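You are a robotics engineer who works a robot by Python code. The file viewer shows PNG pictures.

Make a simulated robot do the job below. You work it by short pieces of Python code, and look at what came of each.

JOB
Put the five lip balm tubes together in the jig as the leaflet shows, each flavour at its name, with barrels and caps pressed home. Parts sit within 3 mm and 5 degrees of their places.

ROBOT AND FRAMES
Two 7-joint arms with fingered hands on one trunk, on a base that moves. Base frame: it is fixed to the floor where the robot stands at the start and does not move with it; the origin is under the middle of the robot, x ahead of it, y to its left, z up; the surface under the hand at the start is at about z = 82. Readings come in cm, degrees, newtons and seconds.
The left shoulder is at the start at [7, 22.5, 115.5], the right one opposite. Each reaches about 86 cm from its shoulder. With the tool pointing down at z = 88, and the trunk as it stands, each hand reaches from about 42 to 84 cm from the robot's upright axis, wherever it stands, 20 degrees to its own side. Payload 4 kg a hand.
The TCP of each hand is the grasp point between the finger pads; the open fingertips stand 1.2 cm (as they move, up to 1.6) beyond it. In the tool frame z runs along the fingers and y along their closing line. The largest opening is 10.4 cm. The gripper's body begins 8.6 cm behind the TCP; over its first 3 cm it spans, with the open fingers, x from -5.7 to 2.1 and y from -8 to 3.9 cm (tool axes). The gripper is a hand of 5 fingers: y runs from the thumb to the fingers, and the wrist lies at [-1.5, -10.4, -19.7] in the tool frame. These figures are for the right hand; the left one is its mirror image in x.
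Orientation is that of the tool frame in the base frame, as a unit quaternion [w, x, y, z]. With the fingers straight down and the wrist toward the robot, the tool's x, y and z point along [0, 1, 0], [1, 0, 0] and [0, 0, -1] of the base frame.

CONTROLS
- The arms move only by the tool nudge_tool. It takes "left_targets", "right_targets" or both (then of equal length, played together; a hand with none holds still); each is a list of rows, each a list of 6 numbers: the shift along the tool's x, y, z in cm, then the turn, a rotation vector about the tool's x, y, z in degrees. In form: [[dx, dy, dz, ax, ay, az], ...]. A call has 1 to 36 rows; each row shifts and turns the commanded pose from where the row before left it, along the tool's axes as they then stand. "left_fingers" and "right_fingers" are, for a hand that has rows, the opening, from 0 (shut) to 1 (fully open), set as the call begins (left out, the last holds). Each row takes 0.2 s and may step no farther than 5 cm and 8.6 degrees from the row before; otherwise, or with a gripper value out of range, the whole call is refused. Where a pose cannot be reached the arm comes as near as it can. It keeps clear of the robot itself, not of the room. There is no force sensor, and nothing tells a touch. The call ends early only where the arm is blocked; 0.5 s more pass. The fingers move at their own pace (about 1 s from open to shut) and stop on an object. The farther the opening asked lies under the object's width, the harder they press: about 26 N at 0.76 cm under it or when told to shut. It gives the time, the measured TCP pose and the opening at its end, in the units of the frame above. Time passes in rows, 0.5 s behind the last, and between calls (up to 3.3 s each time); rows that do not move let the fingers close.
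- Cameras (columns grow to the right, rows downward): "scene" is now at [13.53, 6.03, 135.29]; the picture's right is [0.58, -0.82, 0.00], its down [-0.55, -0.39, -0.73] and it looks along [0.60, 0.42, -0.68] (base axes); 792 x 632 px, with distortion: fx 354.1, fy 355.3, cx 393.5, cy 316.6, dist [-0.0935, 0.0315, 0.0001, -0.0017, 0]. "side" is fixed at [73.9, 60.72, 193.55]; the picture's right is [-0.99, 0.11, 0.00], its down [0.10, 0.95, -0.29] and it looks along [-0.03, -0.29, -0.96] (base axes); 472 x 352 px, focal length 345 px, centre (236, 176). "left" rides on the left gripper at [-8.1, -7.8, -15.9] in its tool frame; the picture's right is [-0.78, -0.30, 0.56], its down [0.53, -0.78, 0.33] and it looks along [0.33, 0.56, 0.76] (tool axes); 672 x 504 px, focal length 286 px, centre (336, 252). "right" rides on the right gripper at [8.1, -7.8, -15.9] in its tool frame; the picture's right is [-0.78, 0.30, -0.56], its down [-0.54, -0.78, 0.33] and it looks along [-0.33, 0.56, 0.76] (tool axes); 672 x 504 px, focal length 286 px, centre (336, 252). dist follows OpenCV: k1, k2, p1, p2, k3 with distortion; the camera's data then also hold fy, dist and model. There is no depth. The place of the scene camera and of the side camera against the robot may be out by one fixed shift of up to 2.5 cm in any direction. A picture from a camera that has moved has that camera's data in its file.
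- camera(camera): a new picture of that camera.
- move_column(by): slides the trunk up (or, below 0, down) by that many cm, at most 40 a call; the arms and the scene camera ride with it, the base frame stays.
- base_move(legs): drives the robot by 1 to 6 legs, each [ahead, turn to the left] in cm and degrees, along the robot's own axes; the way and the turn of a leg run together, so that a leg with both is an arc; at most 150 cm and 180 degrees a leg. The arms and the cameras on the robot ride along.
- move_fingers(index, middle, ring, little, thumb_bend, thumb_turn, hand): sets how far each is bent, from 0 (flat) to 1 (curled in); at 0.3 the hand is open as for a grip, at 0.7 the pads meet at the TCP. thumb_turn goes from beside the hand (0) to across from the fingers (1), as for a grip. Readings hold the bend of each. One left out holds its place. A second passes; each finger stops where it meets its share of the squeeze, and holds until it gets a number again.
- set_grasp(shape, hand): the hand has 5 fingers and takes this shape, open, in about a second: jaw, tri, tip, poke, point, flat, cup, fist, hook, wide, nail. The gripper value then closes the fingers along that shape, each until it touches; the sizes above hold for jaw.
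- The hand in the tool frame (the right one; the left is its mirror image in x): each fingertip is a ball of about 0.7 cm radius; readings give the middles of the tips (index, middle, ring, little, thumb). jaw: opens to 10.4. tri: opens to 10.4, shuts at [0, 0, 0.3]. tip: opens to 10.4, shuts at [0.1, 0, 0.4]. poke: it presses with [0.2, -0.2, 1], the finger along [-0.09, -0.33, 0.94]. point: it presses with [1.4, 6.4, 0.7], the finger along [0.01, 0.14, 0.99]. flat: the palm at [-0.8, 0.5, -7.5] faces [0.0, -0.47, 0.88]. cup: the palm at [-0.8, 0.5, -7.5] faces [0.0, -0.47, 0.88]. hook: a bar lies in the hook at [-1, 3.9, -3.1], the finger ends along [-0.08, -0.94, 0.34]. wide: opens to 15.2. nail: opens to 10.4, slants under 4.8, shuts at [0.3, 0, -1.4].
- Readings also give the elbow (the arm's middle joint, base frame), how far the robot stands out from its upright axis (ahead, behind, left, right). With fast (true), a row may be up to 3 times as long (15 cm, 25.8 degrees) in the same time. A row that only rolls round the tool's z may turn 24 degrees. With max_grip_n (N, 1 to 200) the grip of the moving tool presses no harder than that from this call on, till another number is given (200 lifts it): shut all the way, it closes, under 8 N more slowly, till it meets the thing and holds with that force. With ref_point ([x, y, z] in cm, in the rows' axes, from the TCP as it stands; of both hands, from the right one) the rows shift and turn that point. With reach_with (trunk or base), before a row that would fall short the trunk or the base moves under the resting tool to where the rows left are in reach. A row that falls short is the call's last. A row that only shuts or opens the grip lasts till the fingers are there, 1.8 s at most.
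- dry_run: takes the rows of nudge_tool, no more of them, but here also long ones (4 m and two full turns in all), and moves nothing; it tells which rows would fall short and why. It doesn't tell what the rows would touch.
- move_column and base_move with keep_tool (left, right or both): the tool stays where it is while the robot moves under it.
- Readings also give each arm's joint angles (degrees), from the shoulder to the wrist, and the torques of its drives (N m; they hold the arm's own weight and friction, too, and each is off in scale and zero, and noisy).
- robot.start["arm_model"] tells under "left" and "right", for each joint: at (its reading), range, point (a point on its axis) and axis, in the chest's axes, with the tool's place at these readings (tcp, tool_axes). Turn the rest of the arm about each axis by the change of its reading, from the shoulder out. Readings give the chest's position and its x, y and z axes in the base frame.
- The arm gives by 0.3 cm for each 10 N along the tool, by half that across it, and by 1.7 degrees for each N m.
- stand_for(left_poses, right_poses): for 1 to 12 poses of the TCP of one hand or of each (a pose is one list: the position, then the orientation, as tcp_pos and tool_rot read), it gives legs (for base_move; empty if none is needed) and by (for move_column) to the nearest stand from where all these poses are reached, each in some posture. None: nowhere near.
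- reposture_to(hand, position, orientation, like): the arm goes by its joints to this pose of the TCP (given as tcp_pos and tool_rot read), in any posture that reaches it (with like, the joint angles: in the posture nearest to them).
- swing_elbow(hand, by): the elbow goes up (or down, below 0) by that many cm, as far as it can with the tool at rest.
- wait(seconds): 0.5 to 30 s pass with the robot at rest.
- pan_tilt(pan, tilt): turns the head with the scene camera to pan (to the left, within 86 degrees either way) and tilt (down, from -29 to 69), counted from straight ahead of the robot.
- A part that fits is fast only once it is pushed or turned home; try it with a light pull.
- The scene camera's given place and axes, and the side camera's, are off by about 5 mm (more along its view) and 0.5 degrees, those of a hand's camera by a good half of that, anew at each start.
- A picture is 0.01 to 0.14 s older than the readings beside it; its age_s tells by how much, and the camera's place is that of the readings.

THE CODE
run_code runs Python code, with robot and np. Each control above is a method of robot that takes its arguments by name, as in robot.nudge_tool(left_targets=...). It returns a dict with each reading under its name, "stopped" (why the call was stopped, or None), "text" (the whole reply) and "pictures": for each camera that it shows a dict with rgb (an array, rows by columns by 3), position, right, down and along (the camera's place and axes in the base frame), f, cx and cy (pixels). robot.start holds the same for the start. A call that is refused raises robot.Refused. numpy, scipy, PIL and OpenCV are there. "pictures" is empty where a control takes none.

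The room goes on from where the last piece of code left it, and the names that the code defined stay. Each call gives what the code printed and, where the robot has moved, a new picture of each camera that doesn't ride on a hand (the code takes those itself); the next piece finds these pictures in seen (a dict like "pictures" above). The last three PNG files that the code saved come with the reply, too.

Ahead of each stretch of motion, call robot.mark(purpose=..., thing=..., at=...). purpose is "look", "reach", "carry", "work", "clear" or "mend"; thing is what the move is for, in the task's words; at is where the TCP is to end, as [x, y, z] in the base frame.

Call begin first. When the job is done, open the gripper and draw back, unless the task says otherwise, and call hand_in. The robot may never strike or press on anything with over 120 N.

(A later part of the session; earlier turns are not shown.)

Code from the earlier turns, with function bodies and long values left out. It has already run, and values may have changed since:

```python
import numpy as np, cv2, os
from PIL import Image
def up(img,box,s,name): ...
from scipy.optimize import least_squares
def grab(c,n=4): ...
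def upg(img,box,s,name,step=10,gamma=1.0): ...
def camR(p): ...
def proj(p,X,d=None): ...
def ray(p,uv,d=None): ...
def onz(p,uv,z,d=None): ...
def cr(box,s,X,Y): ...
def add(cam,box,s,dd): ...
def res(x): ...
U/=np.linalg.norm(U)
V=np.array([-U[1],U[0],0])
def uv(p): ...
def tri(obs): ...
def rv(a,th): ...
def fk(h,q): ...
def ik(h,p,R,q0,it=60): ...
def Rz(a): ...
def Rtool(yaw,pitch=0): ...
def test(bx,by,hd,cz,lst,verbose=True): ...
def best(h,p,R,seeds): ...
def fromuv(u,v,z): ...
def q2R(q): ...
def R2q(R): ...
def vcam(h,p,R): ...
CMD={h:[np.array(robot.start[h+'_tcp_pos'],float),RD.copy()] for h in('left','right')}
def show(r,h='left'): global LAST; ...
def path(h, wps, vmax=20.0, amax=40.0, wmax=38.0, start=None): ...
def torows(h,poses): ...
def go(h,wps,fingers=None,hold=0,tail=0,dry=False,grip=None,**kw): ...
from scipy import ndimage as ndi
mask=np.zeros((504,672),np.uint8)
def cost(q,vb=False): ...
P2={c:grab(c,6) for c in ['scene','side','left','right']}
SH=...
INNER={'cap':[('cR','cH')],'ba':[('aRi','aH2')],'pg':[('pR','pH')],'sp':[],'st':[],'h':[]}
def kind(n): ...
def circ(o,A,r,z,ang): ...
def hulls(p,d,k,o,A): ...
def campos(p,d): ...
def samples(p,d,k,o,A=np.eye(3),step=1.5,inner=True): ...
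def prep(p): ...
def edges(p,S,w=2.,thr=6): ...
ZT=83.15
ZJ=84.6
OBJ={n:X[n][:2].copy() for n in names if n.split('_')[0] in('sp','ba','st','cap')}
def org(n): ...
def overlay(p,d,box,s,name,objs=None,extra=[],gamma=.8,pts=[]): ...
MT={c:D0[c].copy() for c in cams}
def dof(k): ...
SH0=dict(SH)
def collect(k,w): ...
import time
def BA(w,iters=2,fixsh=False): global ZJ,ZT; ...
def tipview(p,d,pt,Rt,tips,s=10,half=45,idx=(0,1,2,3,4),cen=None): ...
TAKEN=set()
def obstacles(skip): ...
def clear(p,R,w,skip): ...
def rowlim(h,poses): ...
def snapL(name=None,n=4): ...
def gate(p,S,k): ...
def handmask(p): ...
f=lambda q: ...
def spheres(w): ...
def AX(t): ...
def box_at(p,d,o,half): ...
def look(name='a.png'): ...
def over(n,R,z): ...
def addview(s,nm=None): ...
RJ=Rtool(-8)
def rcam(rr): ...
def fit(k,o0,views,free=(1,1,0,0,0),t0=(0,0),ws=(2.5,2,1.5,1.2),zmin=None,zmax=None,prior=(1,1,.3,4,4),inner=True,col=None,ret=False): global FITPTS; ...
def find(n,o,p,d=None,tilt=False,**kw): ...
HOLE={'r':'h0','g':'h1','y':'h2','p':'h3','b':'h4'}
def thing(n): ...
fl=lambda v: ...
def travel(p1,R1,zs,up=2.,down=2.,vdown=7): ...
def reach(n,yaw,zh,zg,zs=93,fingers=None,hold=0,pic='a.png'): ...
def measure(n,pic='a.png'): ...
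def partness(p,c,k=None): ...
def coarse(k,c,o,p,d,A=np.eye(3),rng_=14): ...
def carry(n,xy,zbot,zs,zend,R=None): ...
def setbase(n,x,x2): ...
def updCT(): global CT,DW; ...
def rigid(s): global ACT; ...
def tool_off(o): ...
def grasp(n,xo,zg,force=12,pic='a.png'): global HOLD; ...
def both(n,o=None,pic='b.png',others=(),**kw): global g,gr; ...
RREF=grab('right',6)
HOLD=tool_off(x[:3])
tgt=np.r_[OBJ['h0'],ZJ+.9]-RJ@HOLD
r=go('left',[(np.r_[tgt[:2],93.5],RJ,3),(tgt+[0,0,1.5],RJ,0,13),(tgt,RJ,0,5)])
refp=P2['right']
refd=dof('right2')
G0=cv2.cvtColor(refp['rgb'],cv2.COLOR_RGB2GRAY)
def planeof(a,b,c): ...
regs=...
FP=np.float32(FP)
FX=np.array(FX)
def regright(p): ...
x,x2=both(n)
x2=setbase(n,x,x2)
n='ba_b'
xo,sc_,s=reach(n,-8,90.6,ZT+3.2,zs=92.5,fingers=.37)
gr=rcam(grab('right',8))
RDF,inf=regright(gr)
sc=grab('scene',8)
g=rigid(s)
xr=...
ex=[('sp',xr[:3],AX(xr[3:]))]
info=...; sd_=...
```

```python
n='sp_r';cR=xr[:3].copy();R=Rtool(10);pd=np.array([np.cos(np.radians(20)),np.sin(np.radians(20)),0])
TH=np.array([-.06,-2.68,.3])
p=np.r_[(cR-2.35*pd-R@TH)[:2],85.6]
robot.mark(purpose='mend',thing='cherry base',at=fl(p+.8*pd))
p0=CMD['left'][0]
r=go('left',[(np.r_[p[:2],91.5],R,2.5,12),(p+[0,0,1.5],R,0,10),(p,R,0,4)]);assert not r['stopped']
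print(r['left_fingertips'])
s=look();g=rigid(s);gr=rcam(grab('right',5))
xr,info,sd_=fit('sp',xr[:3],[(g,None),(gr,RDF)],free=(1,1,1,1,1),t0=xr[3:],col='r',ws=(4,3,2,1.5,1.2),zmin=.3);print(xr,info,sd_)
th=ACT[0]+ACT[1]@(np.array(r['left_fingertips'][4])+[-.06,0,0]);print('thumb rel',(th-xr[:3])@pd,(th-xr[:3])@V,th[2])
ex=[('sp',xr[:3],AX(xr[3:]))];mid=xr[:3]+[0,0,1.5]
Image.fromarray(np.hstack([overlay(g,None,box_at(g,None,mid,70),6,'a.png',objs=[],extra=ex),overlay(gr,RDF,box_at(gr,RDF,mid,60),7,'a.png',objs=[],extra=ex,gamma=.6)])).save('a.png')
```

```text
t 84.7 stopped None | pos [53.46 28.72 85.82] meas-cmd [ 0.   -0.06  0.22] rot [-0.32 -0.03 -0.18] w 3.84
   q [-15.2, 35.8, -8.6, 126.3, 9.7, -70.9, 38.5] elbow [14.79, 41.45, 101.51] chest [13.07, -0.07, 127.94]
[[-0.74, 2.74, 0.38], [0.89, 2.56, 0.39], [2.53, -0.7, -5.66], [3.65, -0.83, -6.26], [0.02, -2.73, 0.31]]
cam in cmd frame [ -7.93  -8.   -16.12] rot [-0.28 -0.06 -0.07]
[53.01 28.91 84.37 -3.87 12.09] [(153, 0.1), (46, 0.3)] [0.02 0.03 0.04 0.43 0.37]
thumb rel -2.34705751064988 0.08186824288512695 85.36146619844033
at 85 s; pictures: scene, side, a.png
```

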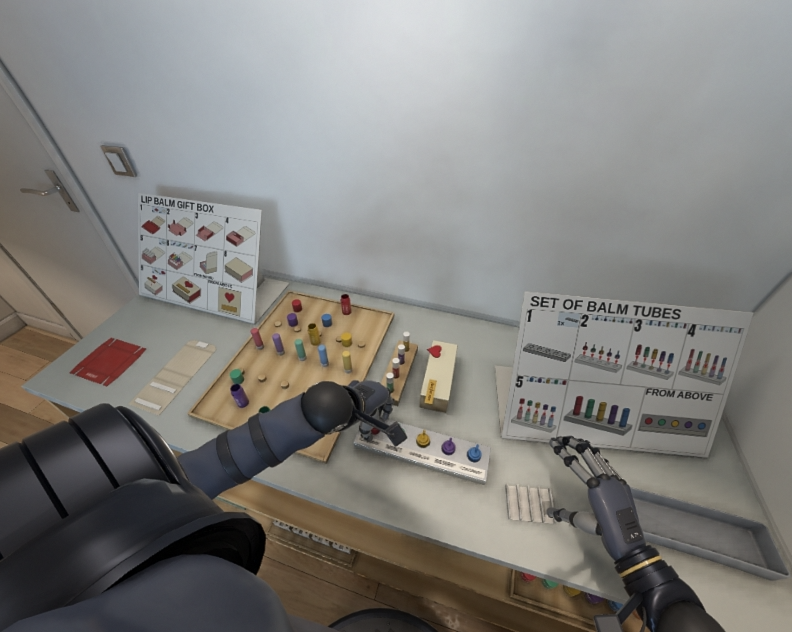

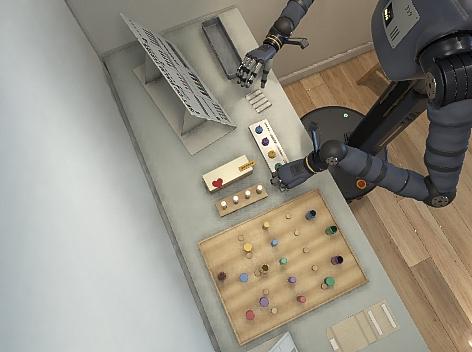

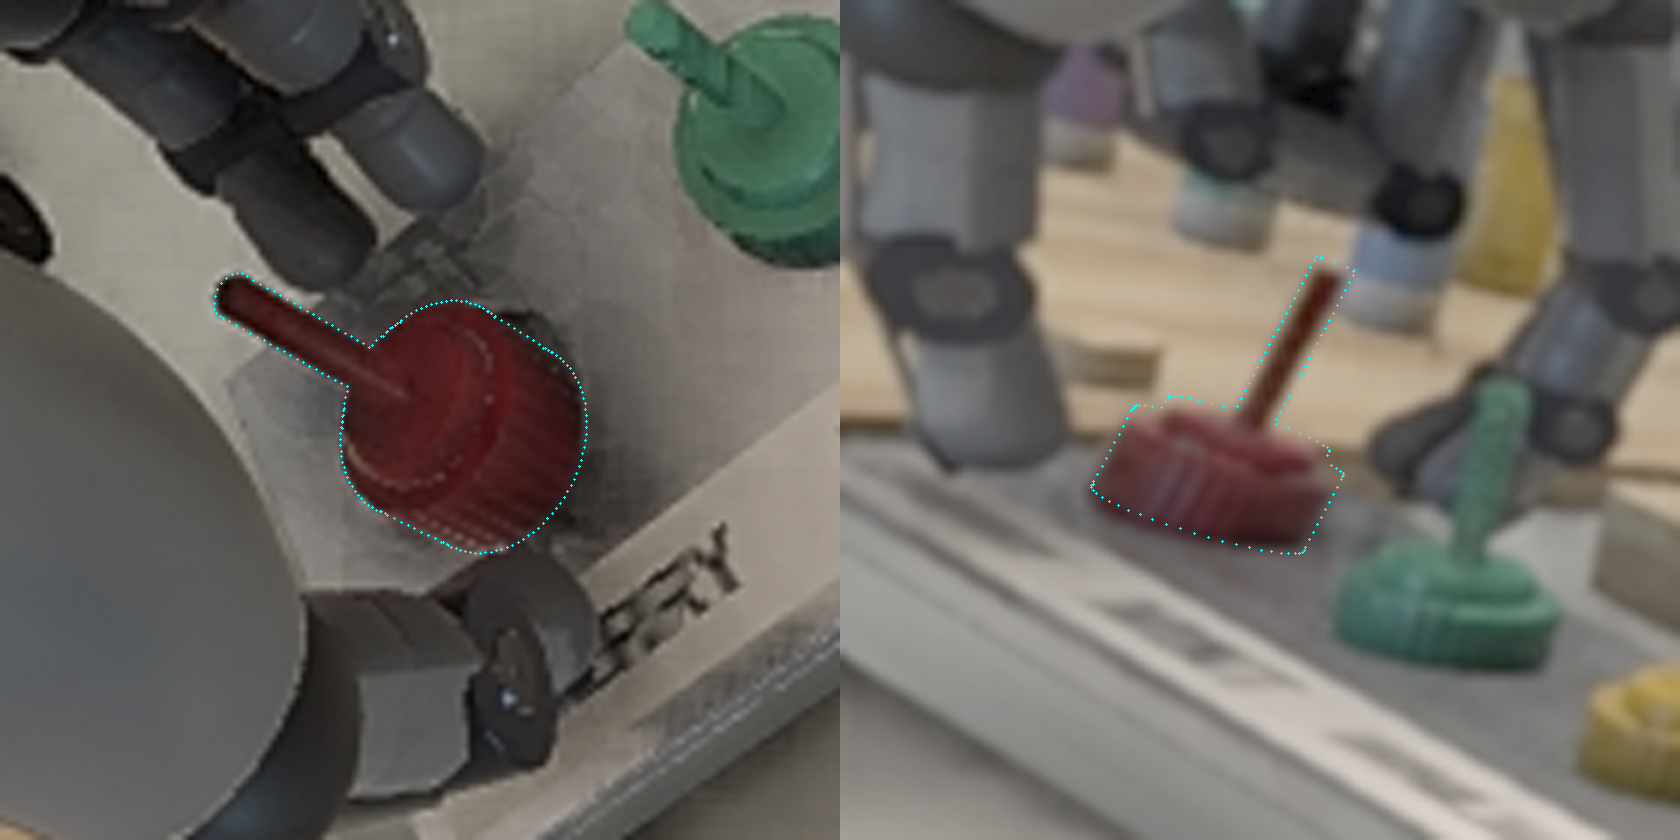

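```python
r=go('left',[(CMD['left'][0]+.75*pd-[0,0,.1],None,0,1.)],amax=6)
s=look();g=rigid(s);gr=rcam(grab('right',5))
def state(n,cands,**kw):
    best_=None
    for o,t in cands:
        o1,sc_=coarse(kind(n),n[-1],np.array(o,float),g,None,AX(t))
        if best_ is None or sc_>best_[0]:best_=(sc_,o1,t)
    return fit(kind(n),best_[1],[(g,None),(gr,RDF)],free=(1,1,1,1,1),t0=best_[2],col=n[-1],ws=(3,2,1.5,1.2),**kw)
def pair(ex,mid,pic='a.png',h1=70,h2=60):
    Image.fromarray(np.hstack([overlay(g,None,box_at(g,None,mid,h1),840//(2*h1),pic,objs=[],extra=ex),overlay(gr,RDF,box_at(gr,RDF,mid,h2),840//(2*h2),pic,objs=[],extra=ex,gamma=.6)])).save(pic)
y,info,sd_=state(n,[(xr[:3],xr[3:]),(np.r_[OBJ['h0'],83.95],(0,0))],zmin=.6);print(y,info)
pair([('sp',y[:3],AX(y[3:]))],y[:3]+[0,0,1.5])
```

```text
t 85.9 stopped None | pos [54.1  29.1  85.61] meas-cmd [-0.06  0.06  0.11] rot [-0.16 -0.01 -0.02] w 3.84
   q [-13.9, 35.8, -8.7, 124.9, 10.4, -70.7, 37.9] elbow [15.49, 41.5, 101.26] chest [13.07, -0.07, 127.94]
cam in cmd frame [ -7.88  -7.97 -16.09] rot [-0.22 -0.04 -0.11]
[53.14 28.98 84.29 -3.23 11.45] [(149, 0.1), (55, 0.14)]
at 86 s; pictures: scene, side, a.png
```

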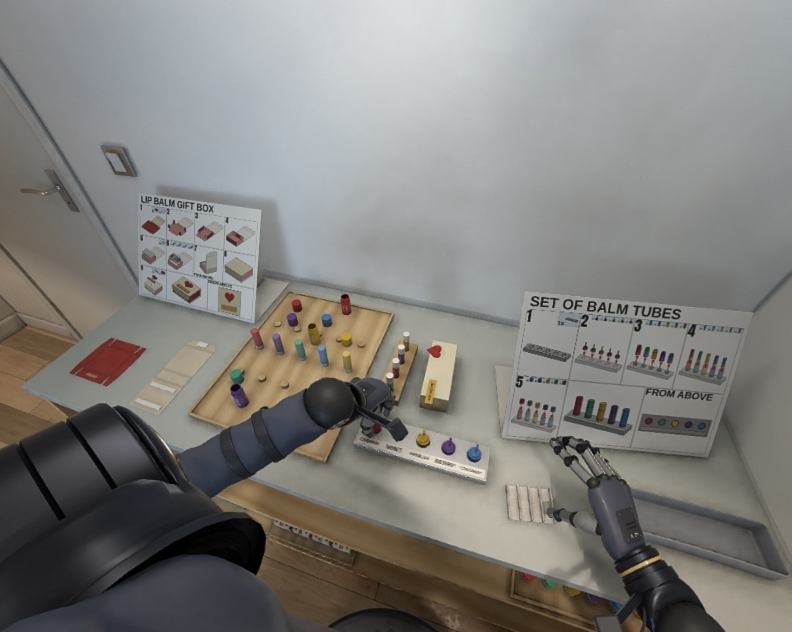

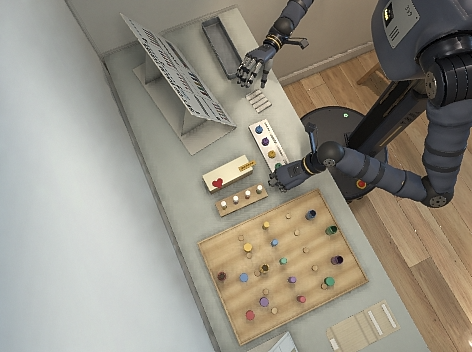

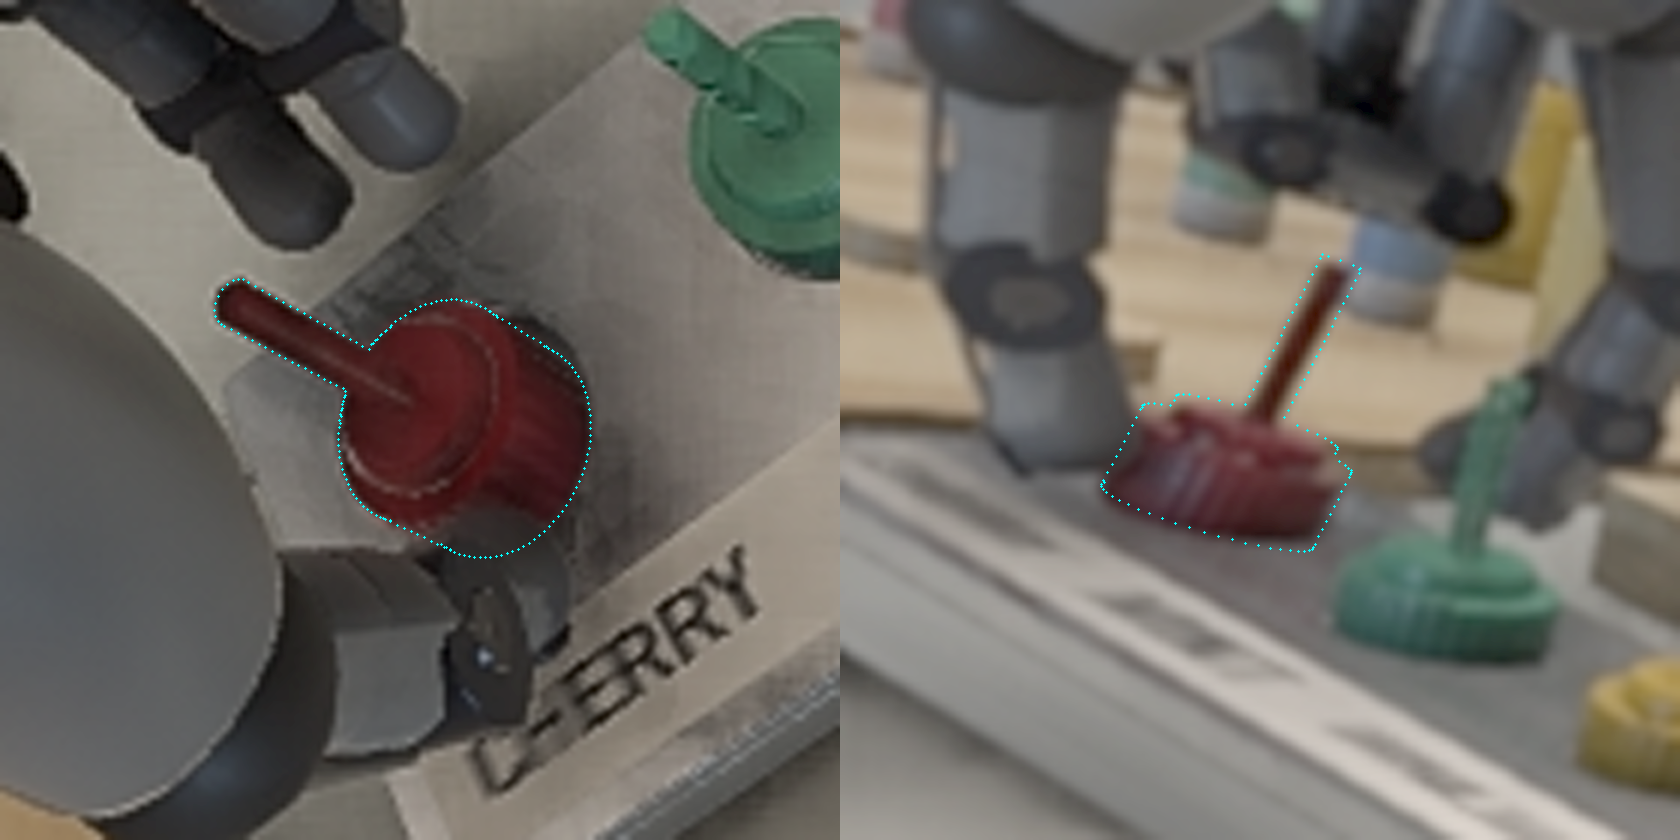

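```python
r=go('left',[(CMD['left'][0]+.2*pd-[0,0,.05],None,0,.6)],amax=4)
s=look();g=rigid(s);gr=rcam(grab('right',5))
y,info,sd_=state(n,[(y[:3],y[3:]),(np.r_[OBJ['h0'],83.95],(0,0))],zmin=.6);print(y,info)
pair([('sp',y[:3],AX(y[3:]))],y[:3]+[0,0,1.5])
```

```text
t 87.2 stopped None | pos [54.28 29.08 85.55] meas-cmd [-0.07 -0.03  0.1 ] rot [-0.32 -0.03 -0.18] w 3.85
   q [-13.6, 35.7, -8.8, 124.6, 10.4, -70.6, 37.9] elbow [15.42, 41.62, 101.49] chest [13.07, -0.07, 127.94]
cam in cmd frame [ -8.07  -8.   -16.13] rot [-0.24  0.01 -0.05]
[53.4  28.91 84.23  0.67 -0.42] [(110, 0.17), (48, 0.2)]
at 87 s; pictures: scene, side, a.png
```

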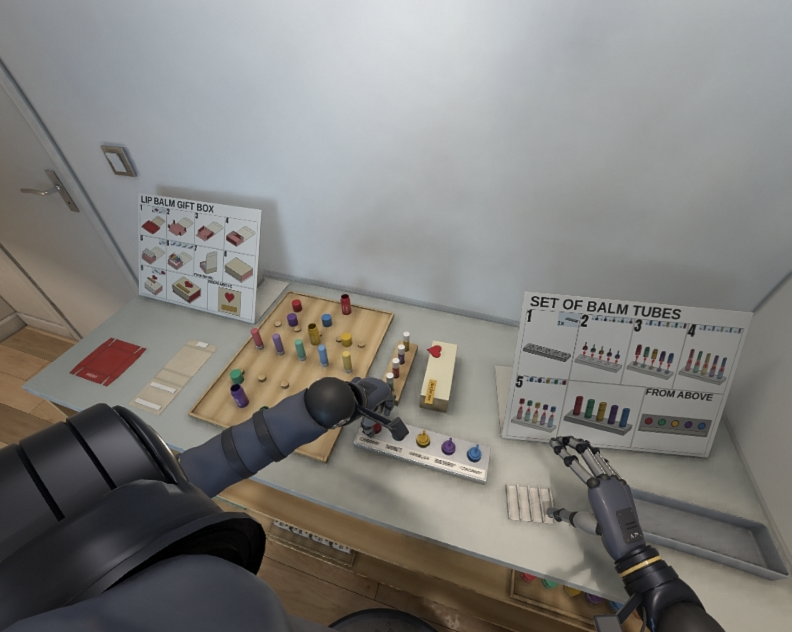

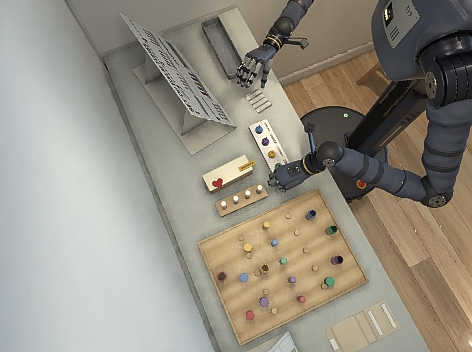

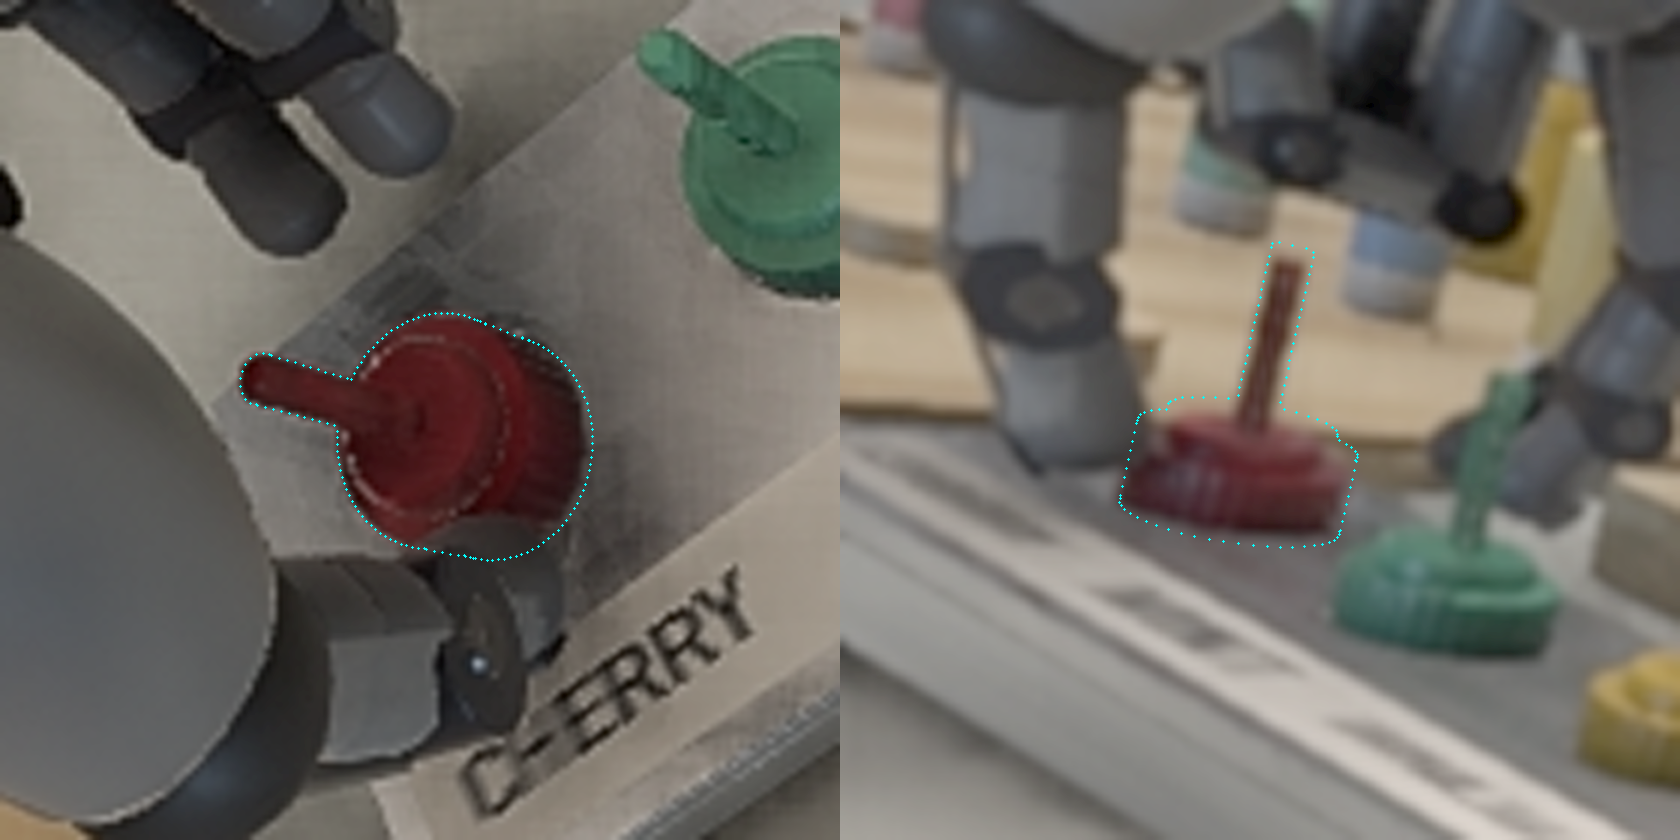

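```python
sA=g
n='ba_b';R=RJ;p=over(n,R,90.4);p0=CMD['left'][0]
robot.mark(purpose='reach',thing=thing(n),at=fl([p[0],p[1],ZT+3.2]))
r=go('left',[(p0-.5*pd+[0,0,.8],None,.5,4),(np.r_[(p0-.6*pd)[:2],92.3],None,2,13),(np.r_[p[:2],92.3],R,1.5),(p,R,0,7)]);assert not r['stopped']
xo,sc_,s=measure(n);sB=rigid(s)
def shifted(p,t):
    q=dict(p);q['position']=p['position']+t;return q
INNER['sp']=[]
def joint(objs,views,ws=(2.5,2,1.5,1.2),verbose=True):
    # objs: dict(k,c,x(5),sig(5),zmin,zmax); views: (p,d,sigma of the camera's shift,occluded(objects hidden))
    Xs=np.array([o['x'] for o in objs],float);X0=Xs.copy();SG=np.array([o['sig'] for o in objs],float);T=np.zeros((len(views),3));zz=lambda a:SH[a[1]]*(1-a[3])+SH[a[2]]*a[3]
    fr=np.nonzero(SG.ravel()>0)[0]
    for w in ws:
        D=[]
        for vi,(p,d,sg,hide) in enumerate(views):
            prep(p);ps=shifted(p,T[vi]);c0=campos(ps,d);blur=1.5 if d is not None else 1.
            SS=[samples(ps,d,o['k'],Xs[i,:3],AX(Xs[i,3:]),step=1.2,inner=o.get('inner',True)) if i not in hide else ([],[]) for i,o in enumerate(objs)]
            for i,o in enumerate(objs):
                S=[a for a in SS[i][0] if 4<=a[5][0]<p['rgb'].shape[1]-5 and 4<=a[5][1]<p['rgb'].shape[0]-5 and o.get('zmin',-1)<=zz(a)<=o.get('zmax',99)]
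                for j,o2 in enumerate(objs):
                    if j==i or not SS[j][1]:continue
                    dxy=np.linalg.norm(Xs[j,:2]-Xs[i,:2])
                    front=(o2.get('over',0)>o.get('over',0)) if dxy<1.5 else np.linalg.norm(Xs[j,:2]-c0[:2])<np.linalg.norm(Xs[i,:2]-c0[:2])
                    if front:S=[a for a in S if all(cv2.pointPolygonTest(h,tuple(map(float,a[5])),True)<-2 for h in SS[j][1])]
                E=edges(p,S,w,thr=5)
                if not E:continue
                Pn=partness(p,o['c']);q=np.array([e[1] for e in E]);nn=np.array([e[0][6] for e in E]);sm=lambda z:ndi.map_coordinates(Pn,[z[:,1],z[:,0]],order=1,mode='nearest')
                pin=np.maximum(sm(q-1.5*nn),sm(q-2.5*nn));pout=np.minimum(sm(q+2.5*blur*nn),sm(q+3.5*blur*nn))
                E=[e for e,a,b,b2 in zip(E,pin,pout,sm(q+2*nn)) if (a>.5 and b<.6 if e[0][7]>=0 else b2>.5) or (o['k']=='st' and zz(e[0])<.7 and o.get('cup'))]
                if len(E)>8:D.append((vi,i,np.array([[SH[e[0][0]]*np.cos(e[0][4]),SH[e[0][0]]*np.sin(e[0][4]),zz(e[0])] for e in E]),np.array([e[1] for e in E]),np.array([e[0][6] for e in E]),np.array([e[2] for e in E])))
        nv=len(views)
        def un(y):
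            xx=Xs.copy().ravel();xx[fr]=y[:len(fr)];return xx.reshape(-1,5),y[len(fr):len(fr)+3*nv].reshape(-1,3),y[len(fr)+3*nv:]
        def f(y,raw=False):
            xx,tt,bb=un(y);A=[AX(a[3:]) for a in xx]
            r=[(np.sum((proj(views[vi][0],xx[i,:3]+L@A[i].T-tt[vi],views[vi][1])-q)*n_,1)-bb[k])*(1 if raw else w_/.35) for k,(vi,i,L,q,n_,w_) in enumerate(D)]
            if raw:return r
            r=np.concatenate(r);r=np.sign(r)*1.5*np.sqrt(np.log1p((r/1.5)**2))
            return np.r_[r,2*((xx-X0).ravel()[fr]/SG.ravel()[fr]),2*(tt/np.array([max(v[2],1e-3) for v in views])[:,None]).ravel(),bb/.15]
        so=least_squares(f,np.r_[Xs.ravel()[fr],T.ravel(),np.zeros(len(D))],max_nfev=12);Xs,T,_=un(so.x)
    if verbose:print('pts',[(vi,objs[i]['k']+objs[i]['c'],len(e),round(float(np.median(np.abs(e))),2)) for (vi,i,*_),e in zip(D,f(so.x,True))],'\ncam shifts',T.round(2).tolist())
    return Xs,T
gr=rcam(grab('right',8));RDF,inf=regright(gr);print(inf)
objs=[dict(k='sp',c=c,x=np.r_[OBJ[HOLE[c]]+.06*U[:2],83.97,0,0],sig=[.3,.3,.2,0,0],zmin=.7) for c in'rgypb']
t0=time.time();Xs,T=joint(objs,[(gr,RDF,0,()),(sA,None,.1,()),(sB,None,.1,(4,))],ws=(3.5,2.5,2,1.5,1.2));print(time.time()-t0)
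for o,x_ in zip(objs,Xs):print(o['c'],x_,uv(x_[:3]),x_[:2]-OBJ[HOLE[o['c']]])
ex=[('sp',x_[:3],np.eye(3)) for x_ in Xs]
overlay(gr,RDF,(20,170,240,330),7,'a.png',objs=[],extra=ex,gamma=.7);overlay(shifted(sA,T[1]),None,(270,60,672,380),4,'b.png',objs=[],extra=ex);
```

```text
t 89.9 stopped None | pos [47.09 41.75 90.69] meas-cmd [-0.03 -0.19  0.29] rot [0.   0.   0.05] w 3.85
   q [-47.7, 50.5, 31.1, 125.5, 53.8, -50.2, 3.3] elbow [6.26, 48.64, 112.87] chest [13.07, -0.06, 127.94]
cam in cmd frame [ -8.27  -7.9  -16.24] rot [ 0.1  -0.01  0.21]
ba_b found [47.1  41.95 83.09] shift [0.01 0.07] [(186, 0.21)] 0.69 tool [ 0.11 -0.02  7.48]
(110, array([ 0.01,  0.04,  0.06, -0.01,  0.  , -0.  ]), 0.05)
pts [(0, 'spr', 80, 0.18), (0, 'spg', 84, 0.26), (0, 'spy', 83, 0.24), (0, 'spp', 94, 0.2), (0, 'spb', 98, 0.19), (1, 'spr', 92, 0.14), (1, 'spg', 91, 0.11), (1, 'spy', 94, 0.09), (1, 'spp', 107, 0.13), (1, 'spb', 76, 0.1), (2, 'spr', 75, 0.09), (2, 'spg', 89, 0.15), (2, 'spy', 92, 0.13), (2, 'spp', 16, 0.22)] 
cam shifts [[0.0, 0.0, 0.0], [-0.07, 0.06, -0.05], [0.0, -0.14, 0.01]]
1.987870693206787
r [53.4  29.1  83.96  0.    0.  ] [59.77 11.23 83.96] [0.09 0.02]
g [54.87 24.35 83.93  0.    0.  ] [59.7   6.26 83.93] [-0.01  0.05]
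y [56.52 19.67 83.9   0.    0.  ] [59.83  1.3  83.9 ] [0.08 0.15]
p [58.09 14.76 83.86  0.    0.  ] [59.81 -3.86 83.86] [0.08 0.01]
b [59.71 10.01 83.86  0.    0.  ] [59.89 -8.88 83.86] [0.14 0.02]
at 90 s; pictures: scene, side, a.png, b.png
```

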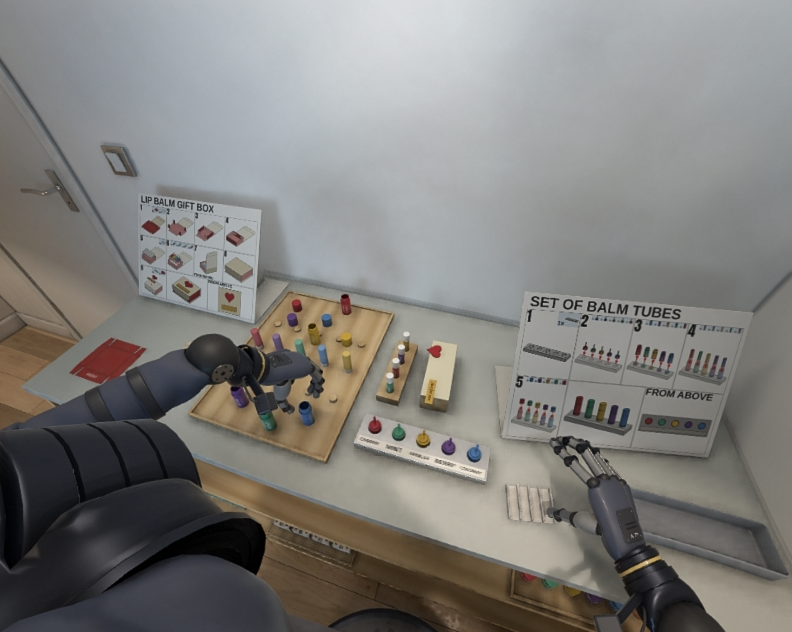

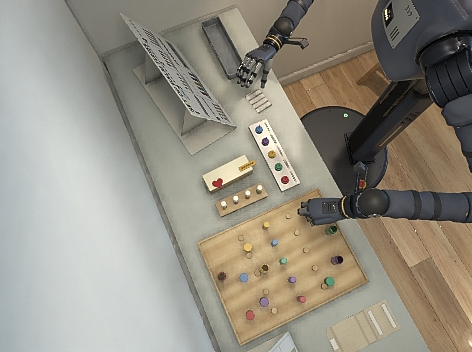

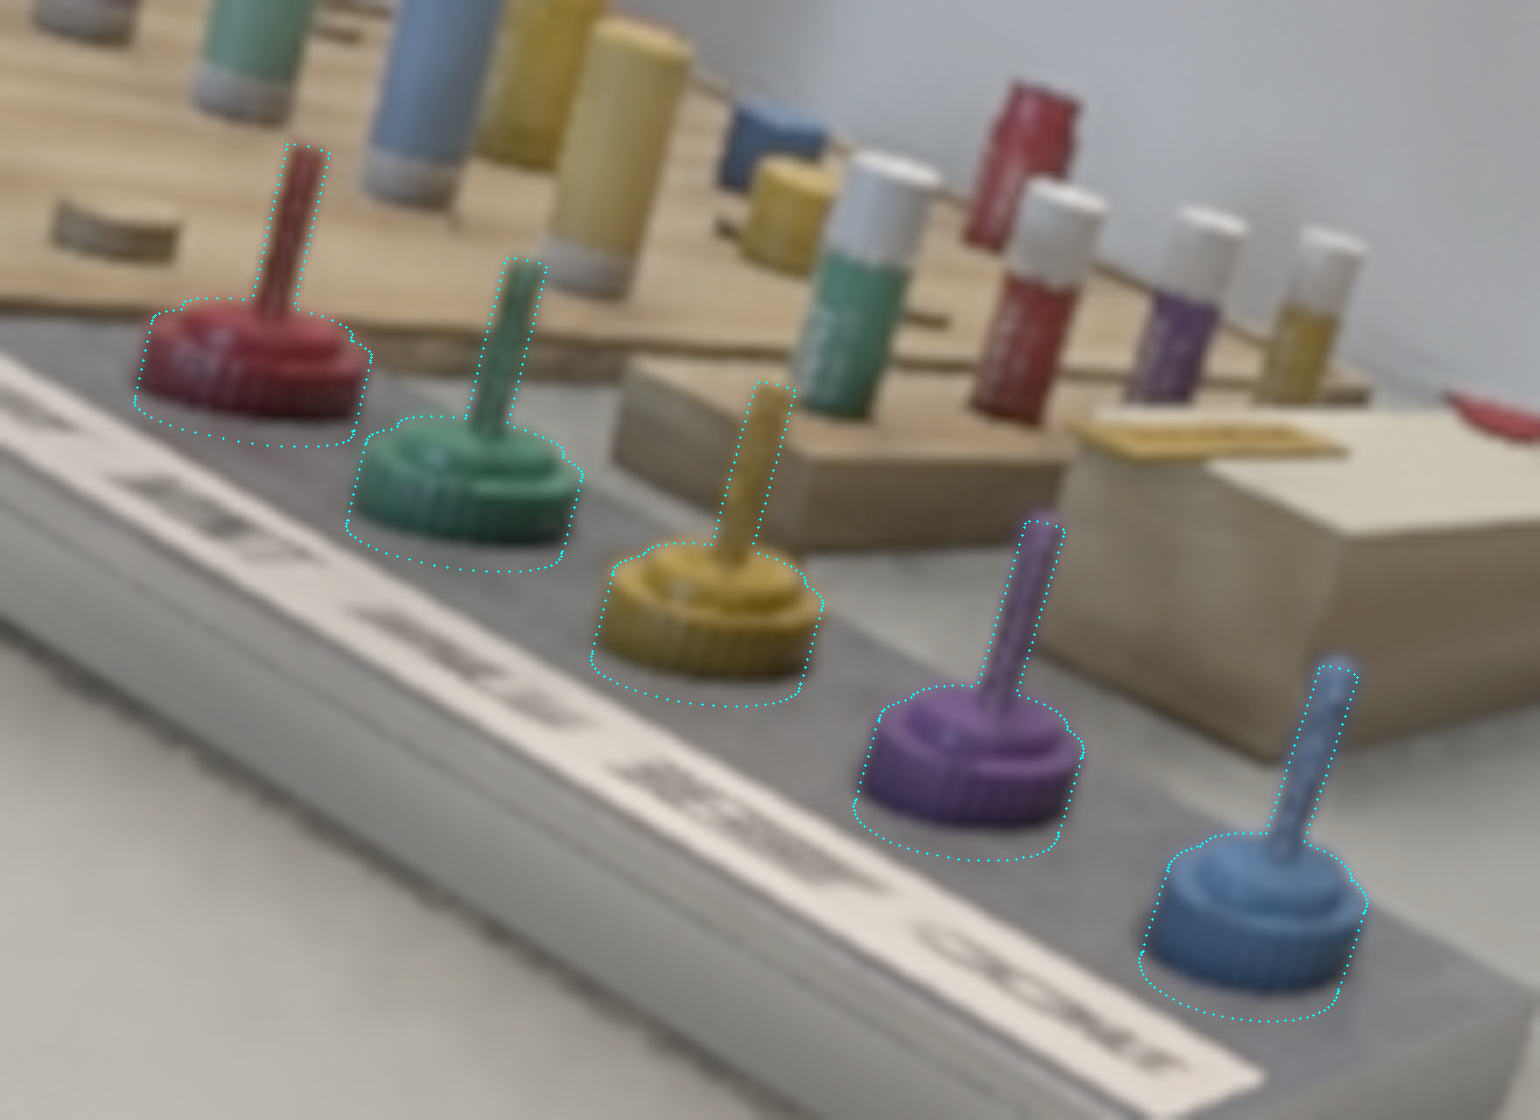

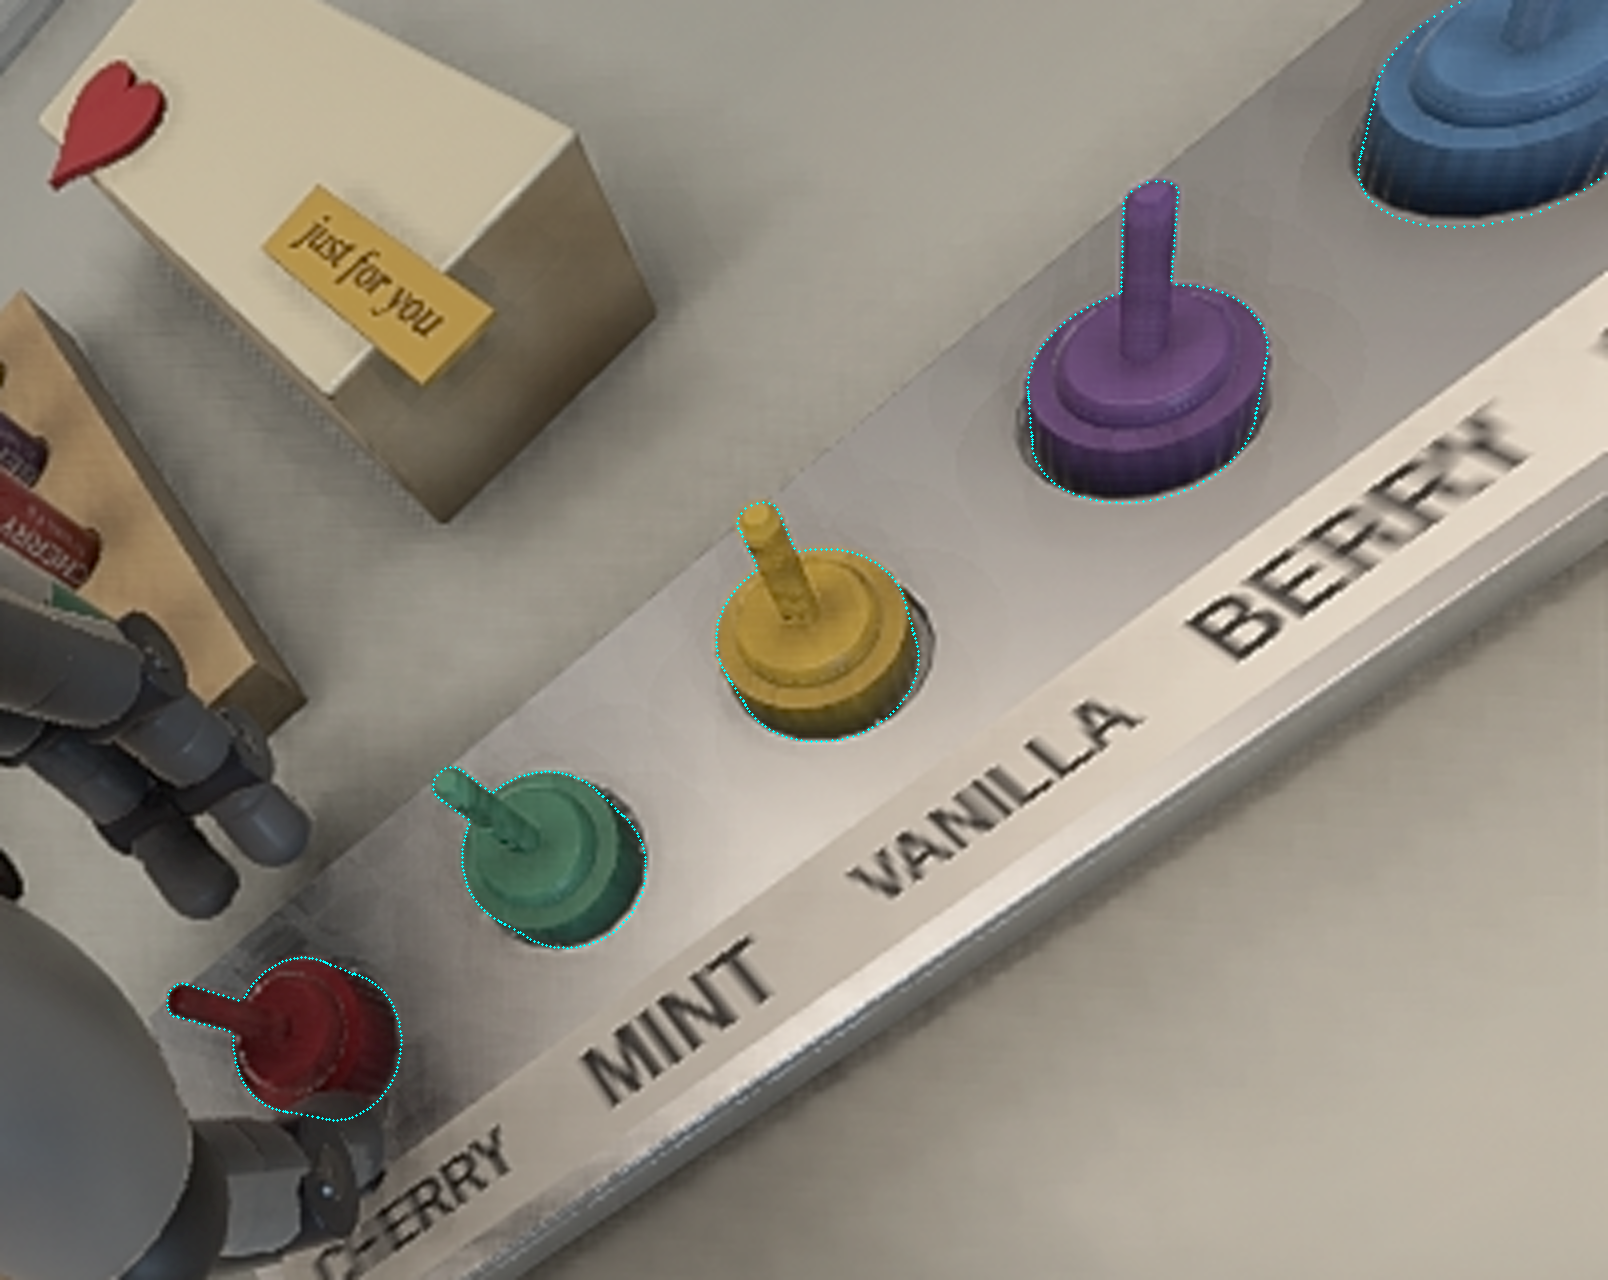

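```python
SEAT={'sp_'+o['c']:x_.copy() for o,x_ in zip(objs,Xs)}
def seated_objs(sig=.04):
    L=[]
    for m,x_ in SEAT.items():
        k=kind(m);c=m[-1];top=[q for q in('ba','st','cap') if q+'_'+c in SEAT]
        o=dict(n=m,k=k,c=c,x=x_.copy(),sig=[sig,sig,sig*.7,0,0],over={'sp':0,'ba':1,'st':2,'cap':3}[k])
        if k=='sp':
            if top:continue
            o['zmin']=.7
        if k=='ba':
            o['zmin']=.1
            if 'st' in top:o['inner']=False;o['zmax']=4.41
            if 'cap' in top:o['zmax']=4.3
        if k=='st':
            if 'cap' in top:continue
            o['zmin']=5.6;o['hidden']=True
        L.append(o)
    return L
def atjig(n,guess=None,pic='b.png',hsig=(.4,.4,.4,4,4),zr=None,sig=.04):
    global g,gr,RDF,HOLD
    s=look();g=rigid(s);gr=rcam(grab('right',6));RDF,inf=regright(gr);k=kind(n);c=n[-1]
    if guess is None:
        o=ACT[0]+ACT[1]@HOLD;o1,sc_=coarse(k,c,o,g,None,rng_=8);guess=np.r_[o1,0,0]
    objs=[o for o in seated_objs(sig) if o['n']!=n and not o.get('hidden')]
    h=dict(n=n,k=k,c=c,x=guess,sig=list(hsig),over={'sp':0,'ba':1,'st':2,'cap':3}[k],cup=False)
    if k=='st':h['zmin']=1.1
    if zr:h['zmin'],h['zmax']=zr
    objs.append(h);Xs,T=joint(objs,[(gr,RDF,0,()),(g,None,.12,())],ws=(3.5,2.5,2,1.5,1.2));g=shifted(g,T[1])
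    tg=[x_ for o,x_ in zip(objs,Xs) if o['c']==c and o['n']!=n];x=Xs[-1]
    print(n,'pose',x,'target',tg[0] if tg else None,'rel',(x-tg[0])[:3] if tg else None,'tcp',ACT[0]+T[1],'in tool',ACT[1].T@(x[:3]-ACT[0]-T[1]))
    print('  moved',{o['n']:(x_-o['x'])[:3].round(2).tolist() for o,x_ in zip(objs[:-1],Xs)})
    pair([(o['k'],x_[:3],AX(x_[3:])) for o,x_ in zip(objs,Xs)],x[:3]+[0,0,1.5],pic)
    return x,(tg[0] if tg else None),ACT[0]+T[1]
n='ba_b';rigid(s)
xt,sc_,w=grasp(n,xo,ZT+3.2,force=200)
assert sc_>.3 and 1.4<w<2.4 and np.hypot(*xt[3:])<4
carry(n,SEAT['sp_b'][:2],86.15,95,85.15)
x,tg,tcp=atjig(n)
```

```text
t 91.3 stopped None | pos [47.21 41.98 86.55] meas-cmd [ 0.05 -0.13  0.26] rot [0.09 0.08 0.05] w 3.85
   q [-44.6, 49.2, 23.7, 119.8, 50.8, -45.0, 1.1] elbow [6.73, 48.09, 111.59] chest [13.07, -0.06, 127.94]
t 92.6 stopped None | pos [47.2  41.96 86.58] meas-cmd [ 0.04 -0.15  0.29] rot [0.   0.   0.05] w 1.71
   q [-44.7, 49.2, 23.7, 119.9, 50.8, -45.0, 1.1] elbow [6.64, 47.97, 111.74] chest [13.07, -0.07, 127.94]
cam in cmd frame [ -8.09  -7.88 -16.06] rot [ 0.04 -0.04  0.17]
ba_b held [-0.23 -0.11  3.26] tilt [0.2  0.98] [(162, 0.15)] 0.46 tips [[-0.84, 1.57, 0.43], [0.93, 1.33, 0.37], [-0.04, -1.77, 0.26]]
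t 96.5 stopped None | pos [59.7  10.34 89.66] meas-cmd [-0.15  0.12  0.25] rot [0.09 0.08 0.05] w 1.48
   q [16.7, 25.1, -40.6, 118.7, 7.8, -83.9, 39.5] elbow [30.33, 35.31, 99.4] chest [13.08, -0.08, 127.97]
cam in cmd frame [ -8.09  -8.07 -16.12] rot [0.09 0.03 0.08]
pts [(0, 'spr', 79, 0.23), (0, 'spg', 83, 0.21), (0, 'spy', 81, 0.25), (0, 'spp', 95, 0.27), (0, 'spb', 29, 0.17), (0, 'bab', 141, 0.33), (1, 'spr', 13, 0.22), (1, 'spg', 93, 0.15), (1, 'spy', 85, 0.15), (1, 'spp', 28, 0.14), (1, 'spb', 9, 0.34), (1, 'bab', 151, 0.21)] 
cam shifts [[0.0, 0.0, -0.0], [-0.11, -0.14, 0.14]]
ba_b pose [59.38  9.32 86.29 -5.12  3.52] target [59.7  10.   83.85  0.    0.  ] rel [-0.32 -0.68  2.44] tcp [59.63 10.08 89.65] in tool [-0.79 -0.15  3.36]
  moved {'sp_r': [-0.01, 0.0, 0.01], 'sp_g': [0.0, 0.01, 0.0], 'sp_y': [-0.0, 0.0, -0.0], 'sp_p': [-0.01, -0.01, 0.0], 'sp_b': [-0.01, -0.01, -0.01]}
at 97 s; pictures: scene, side, a.png, b.png
```

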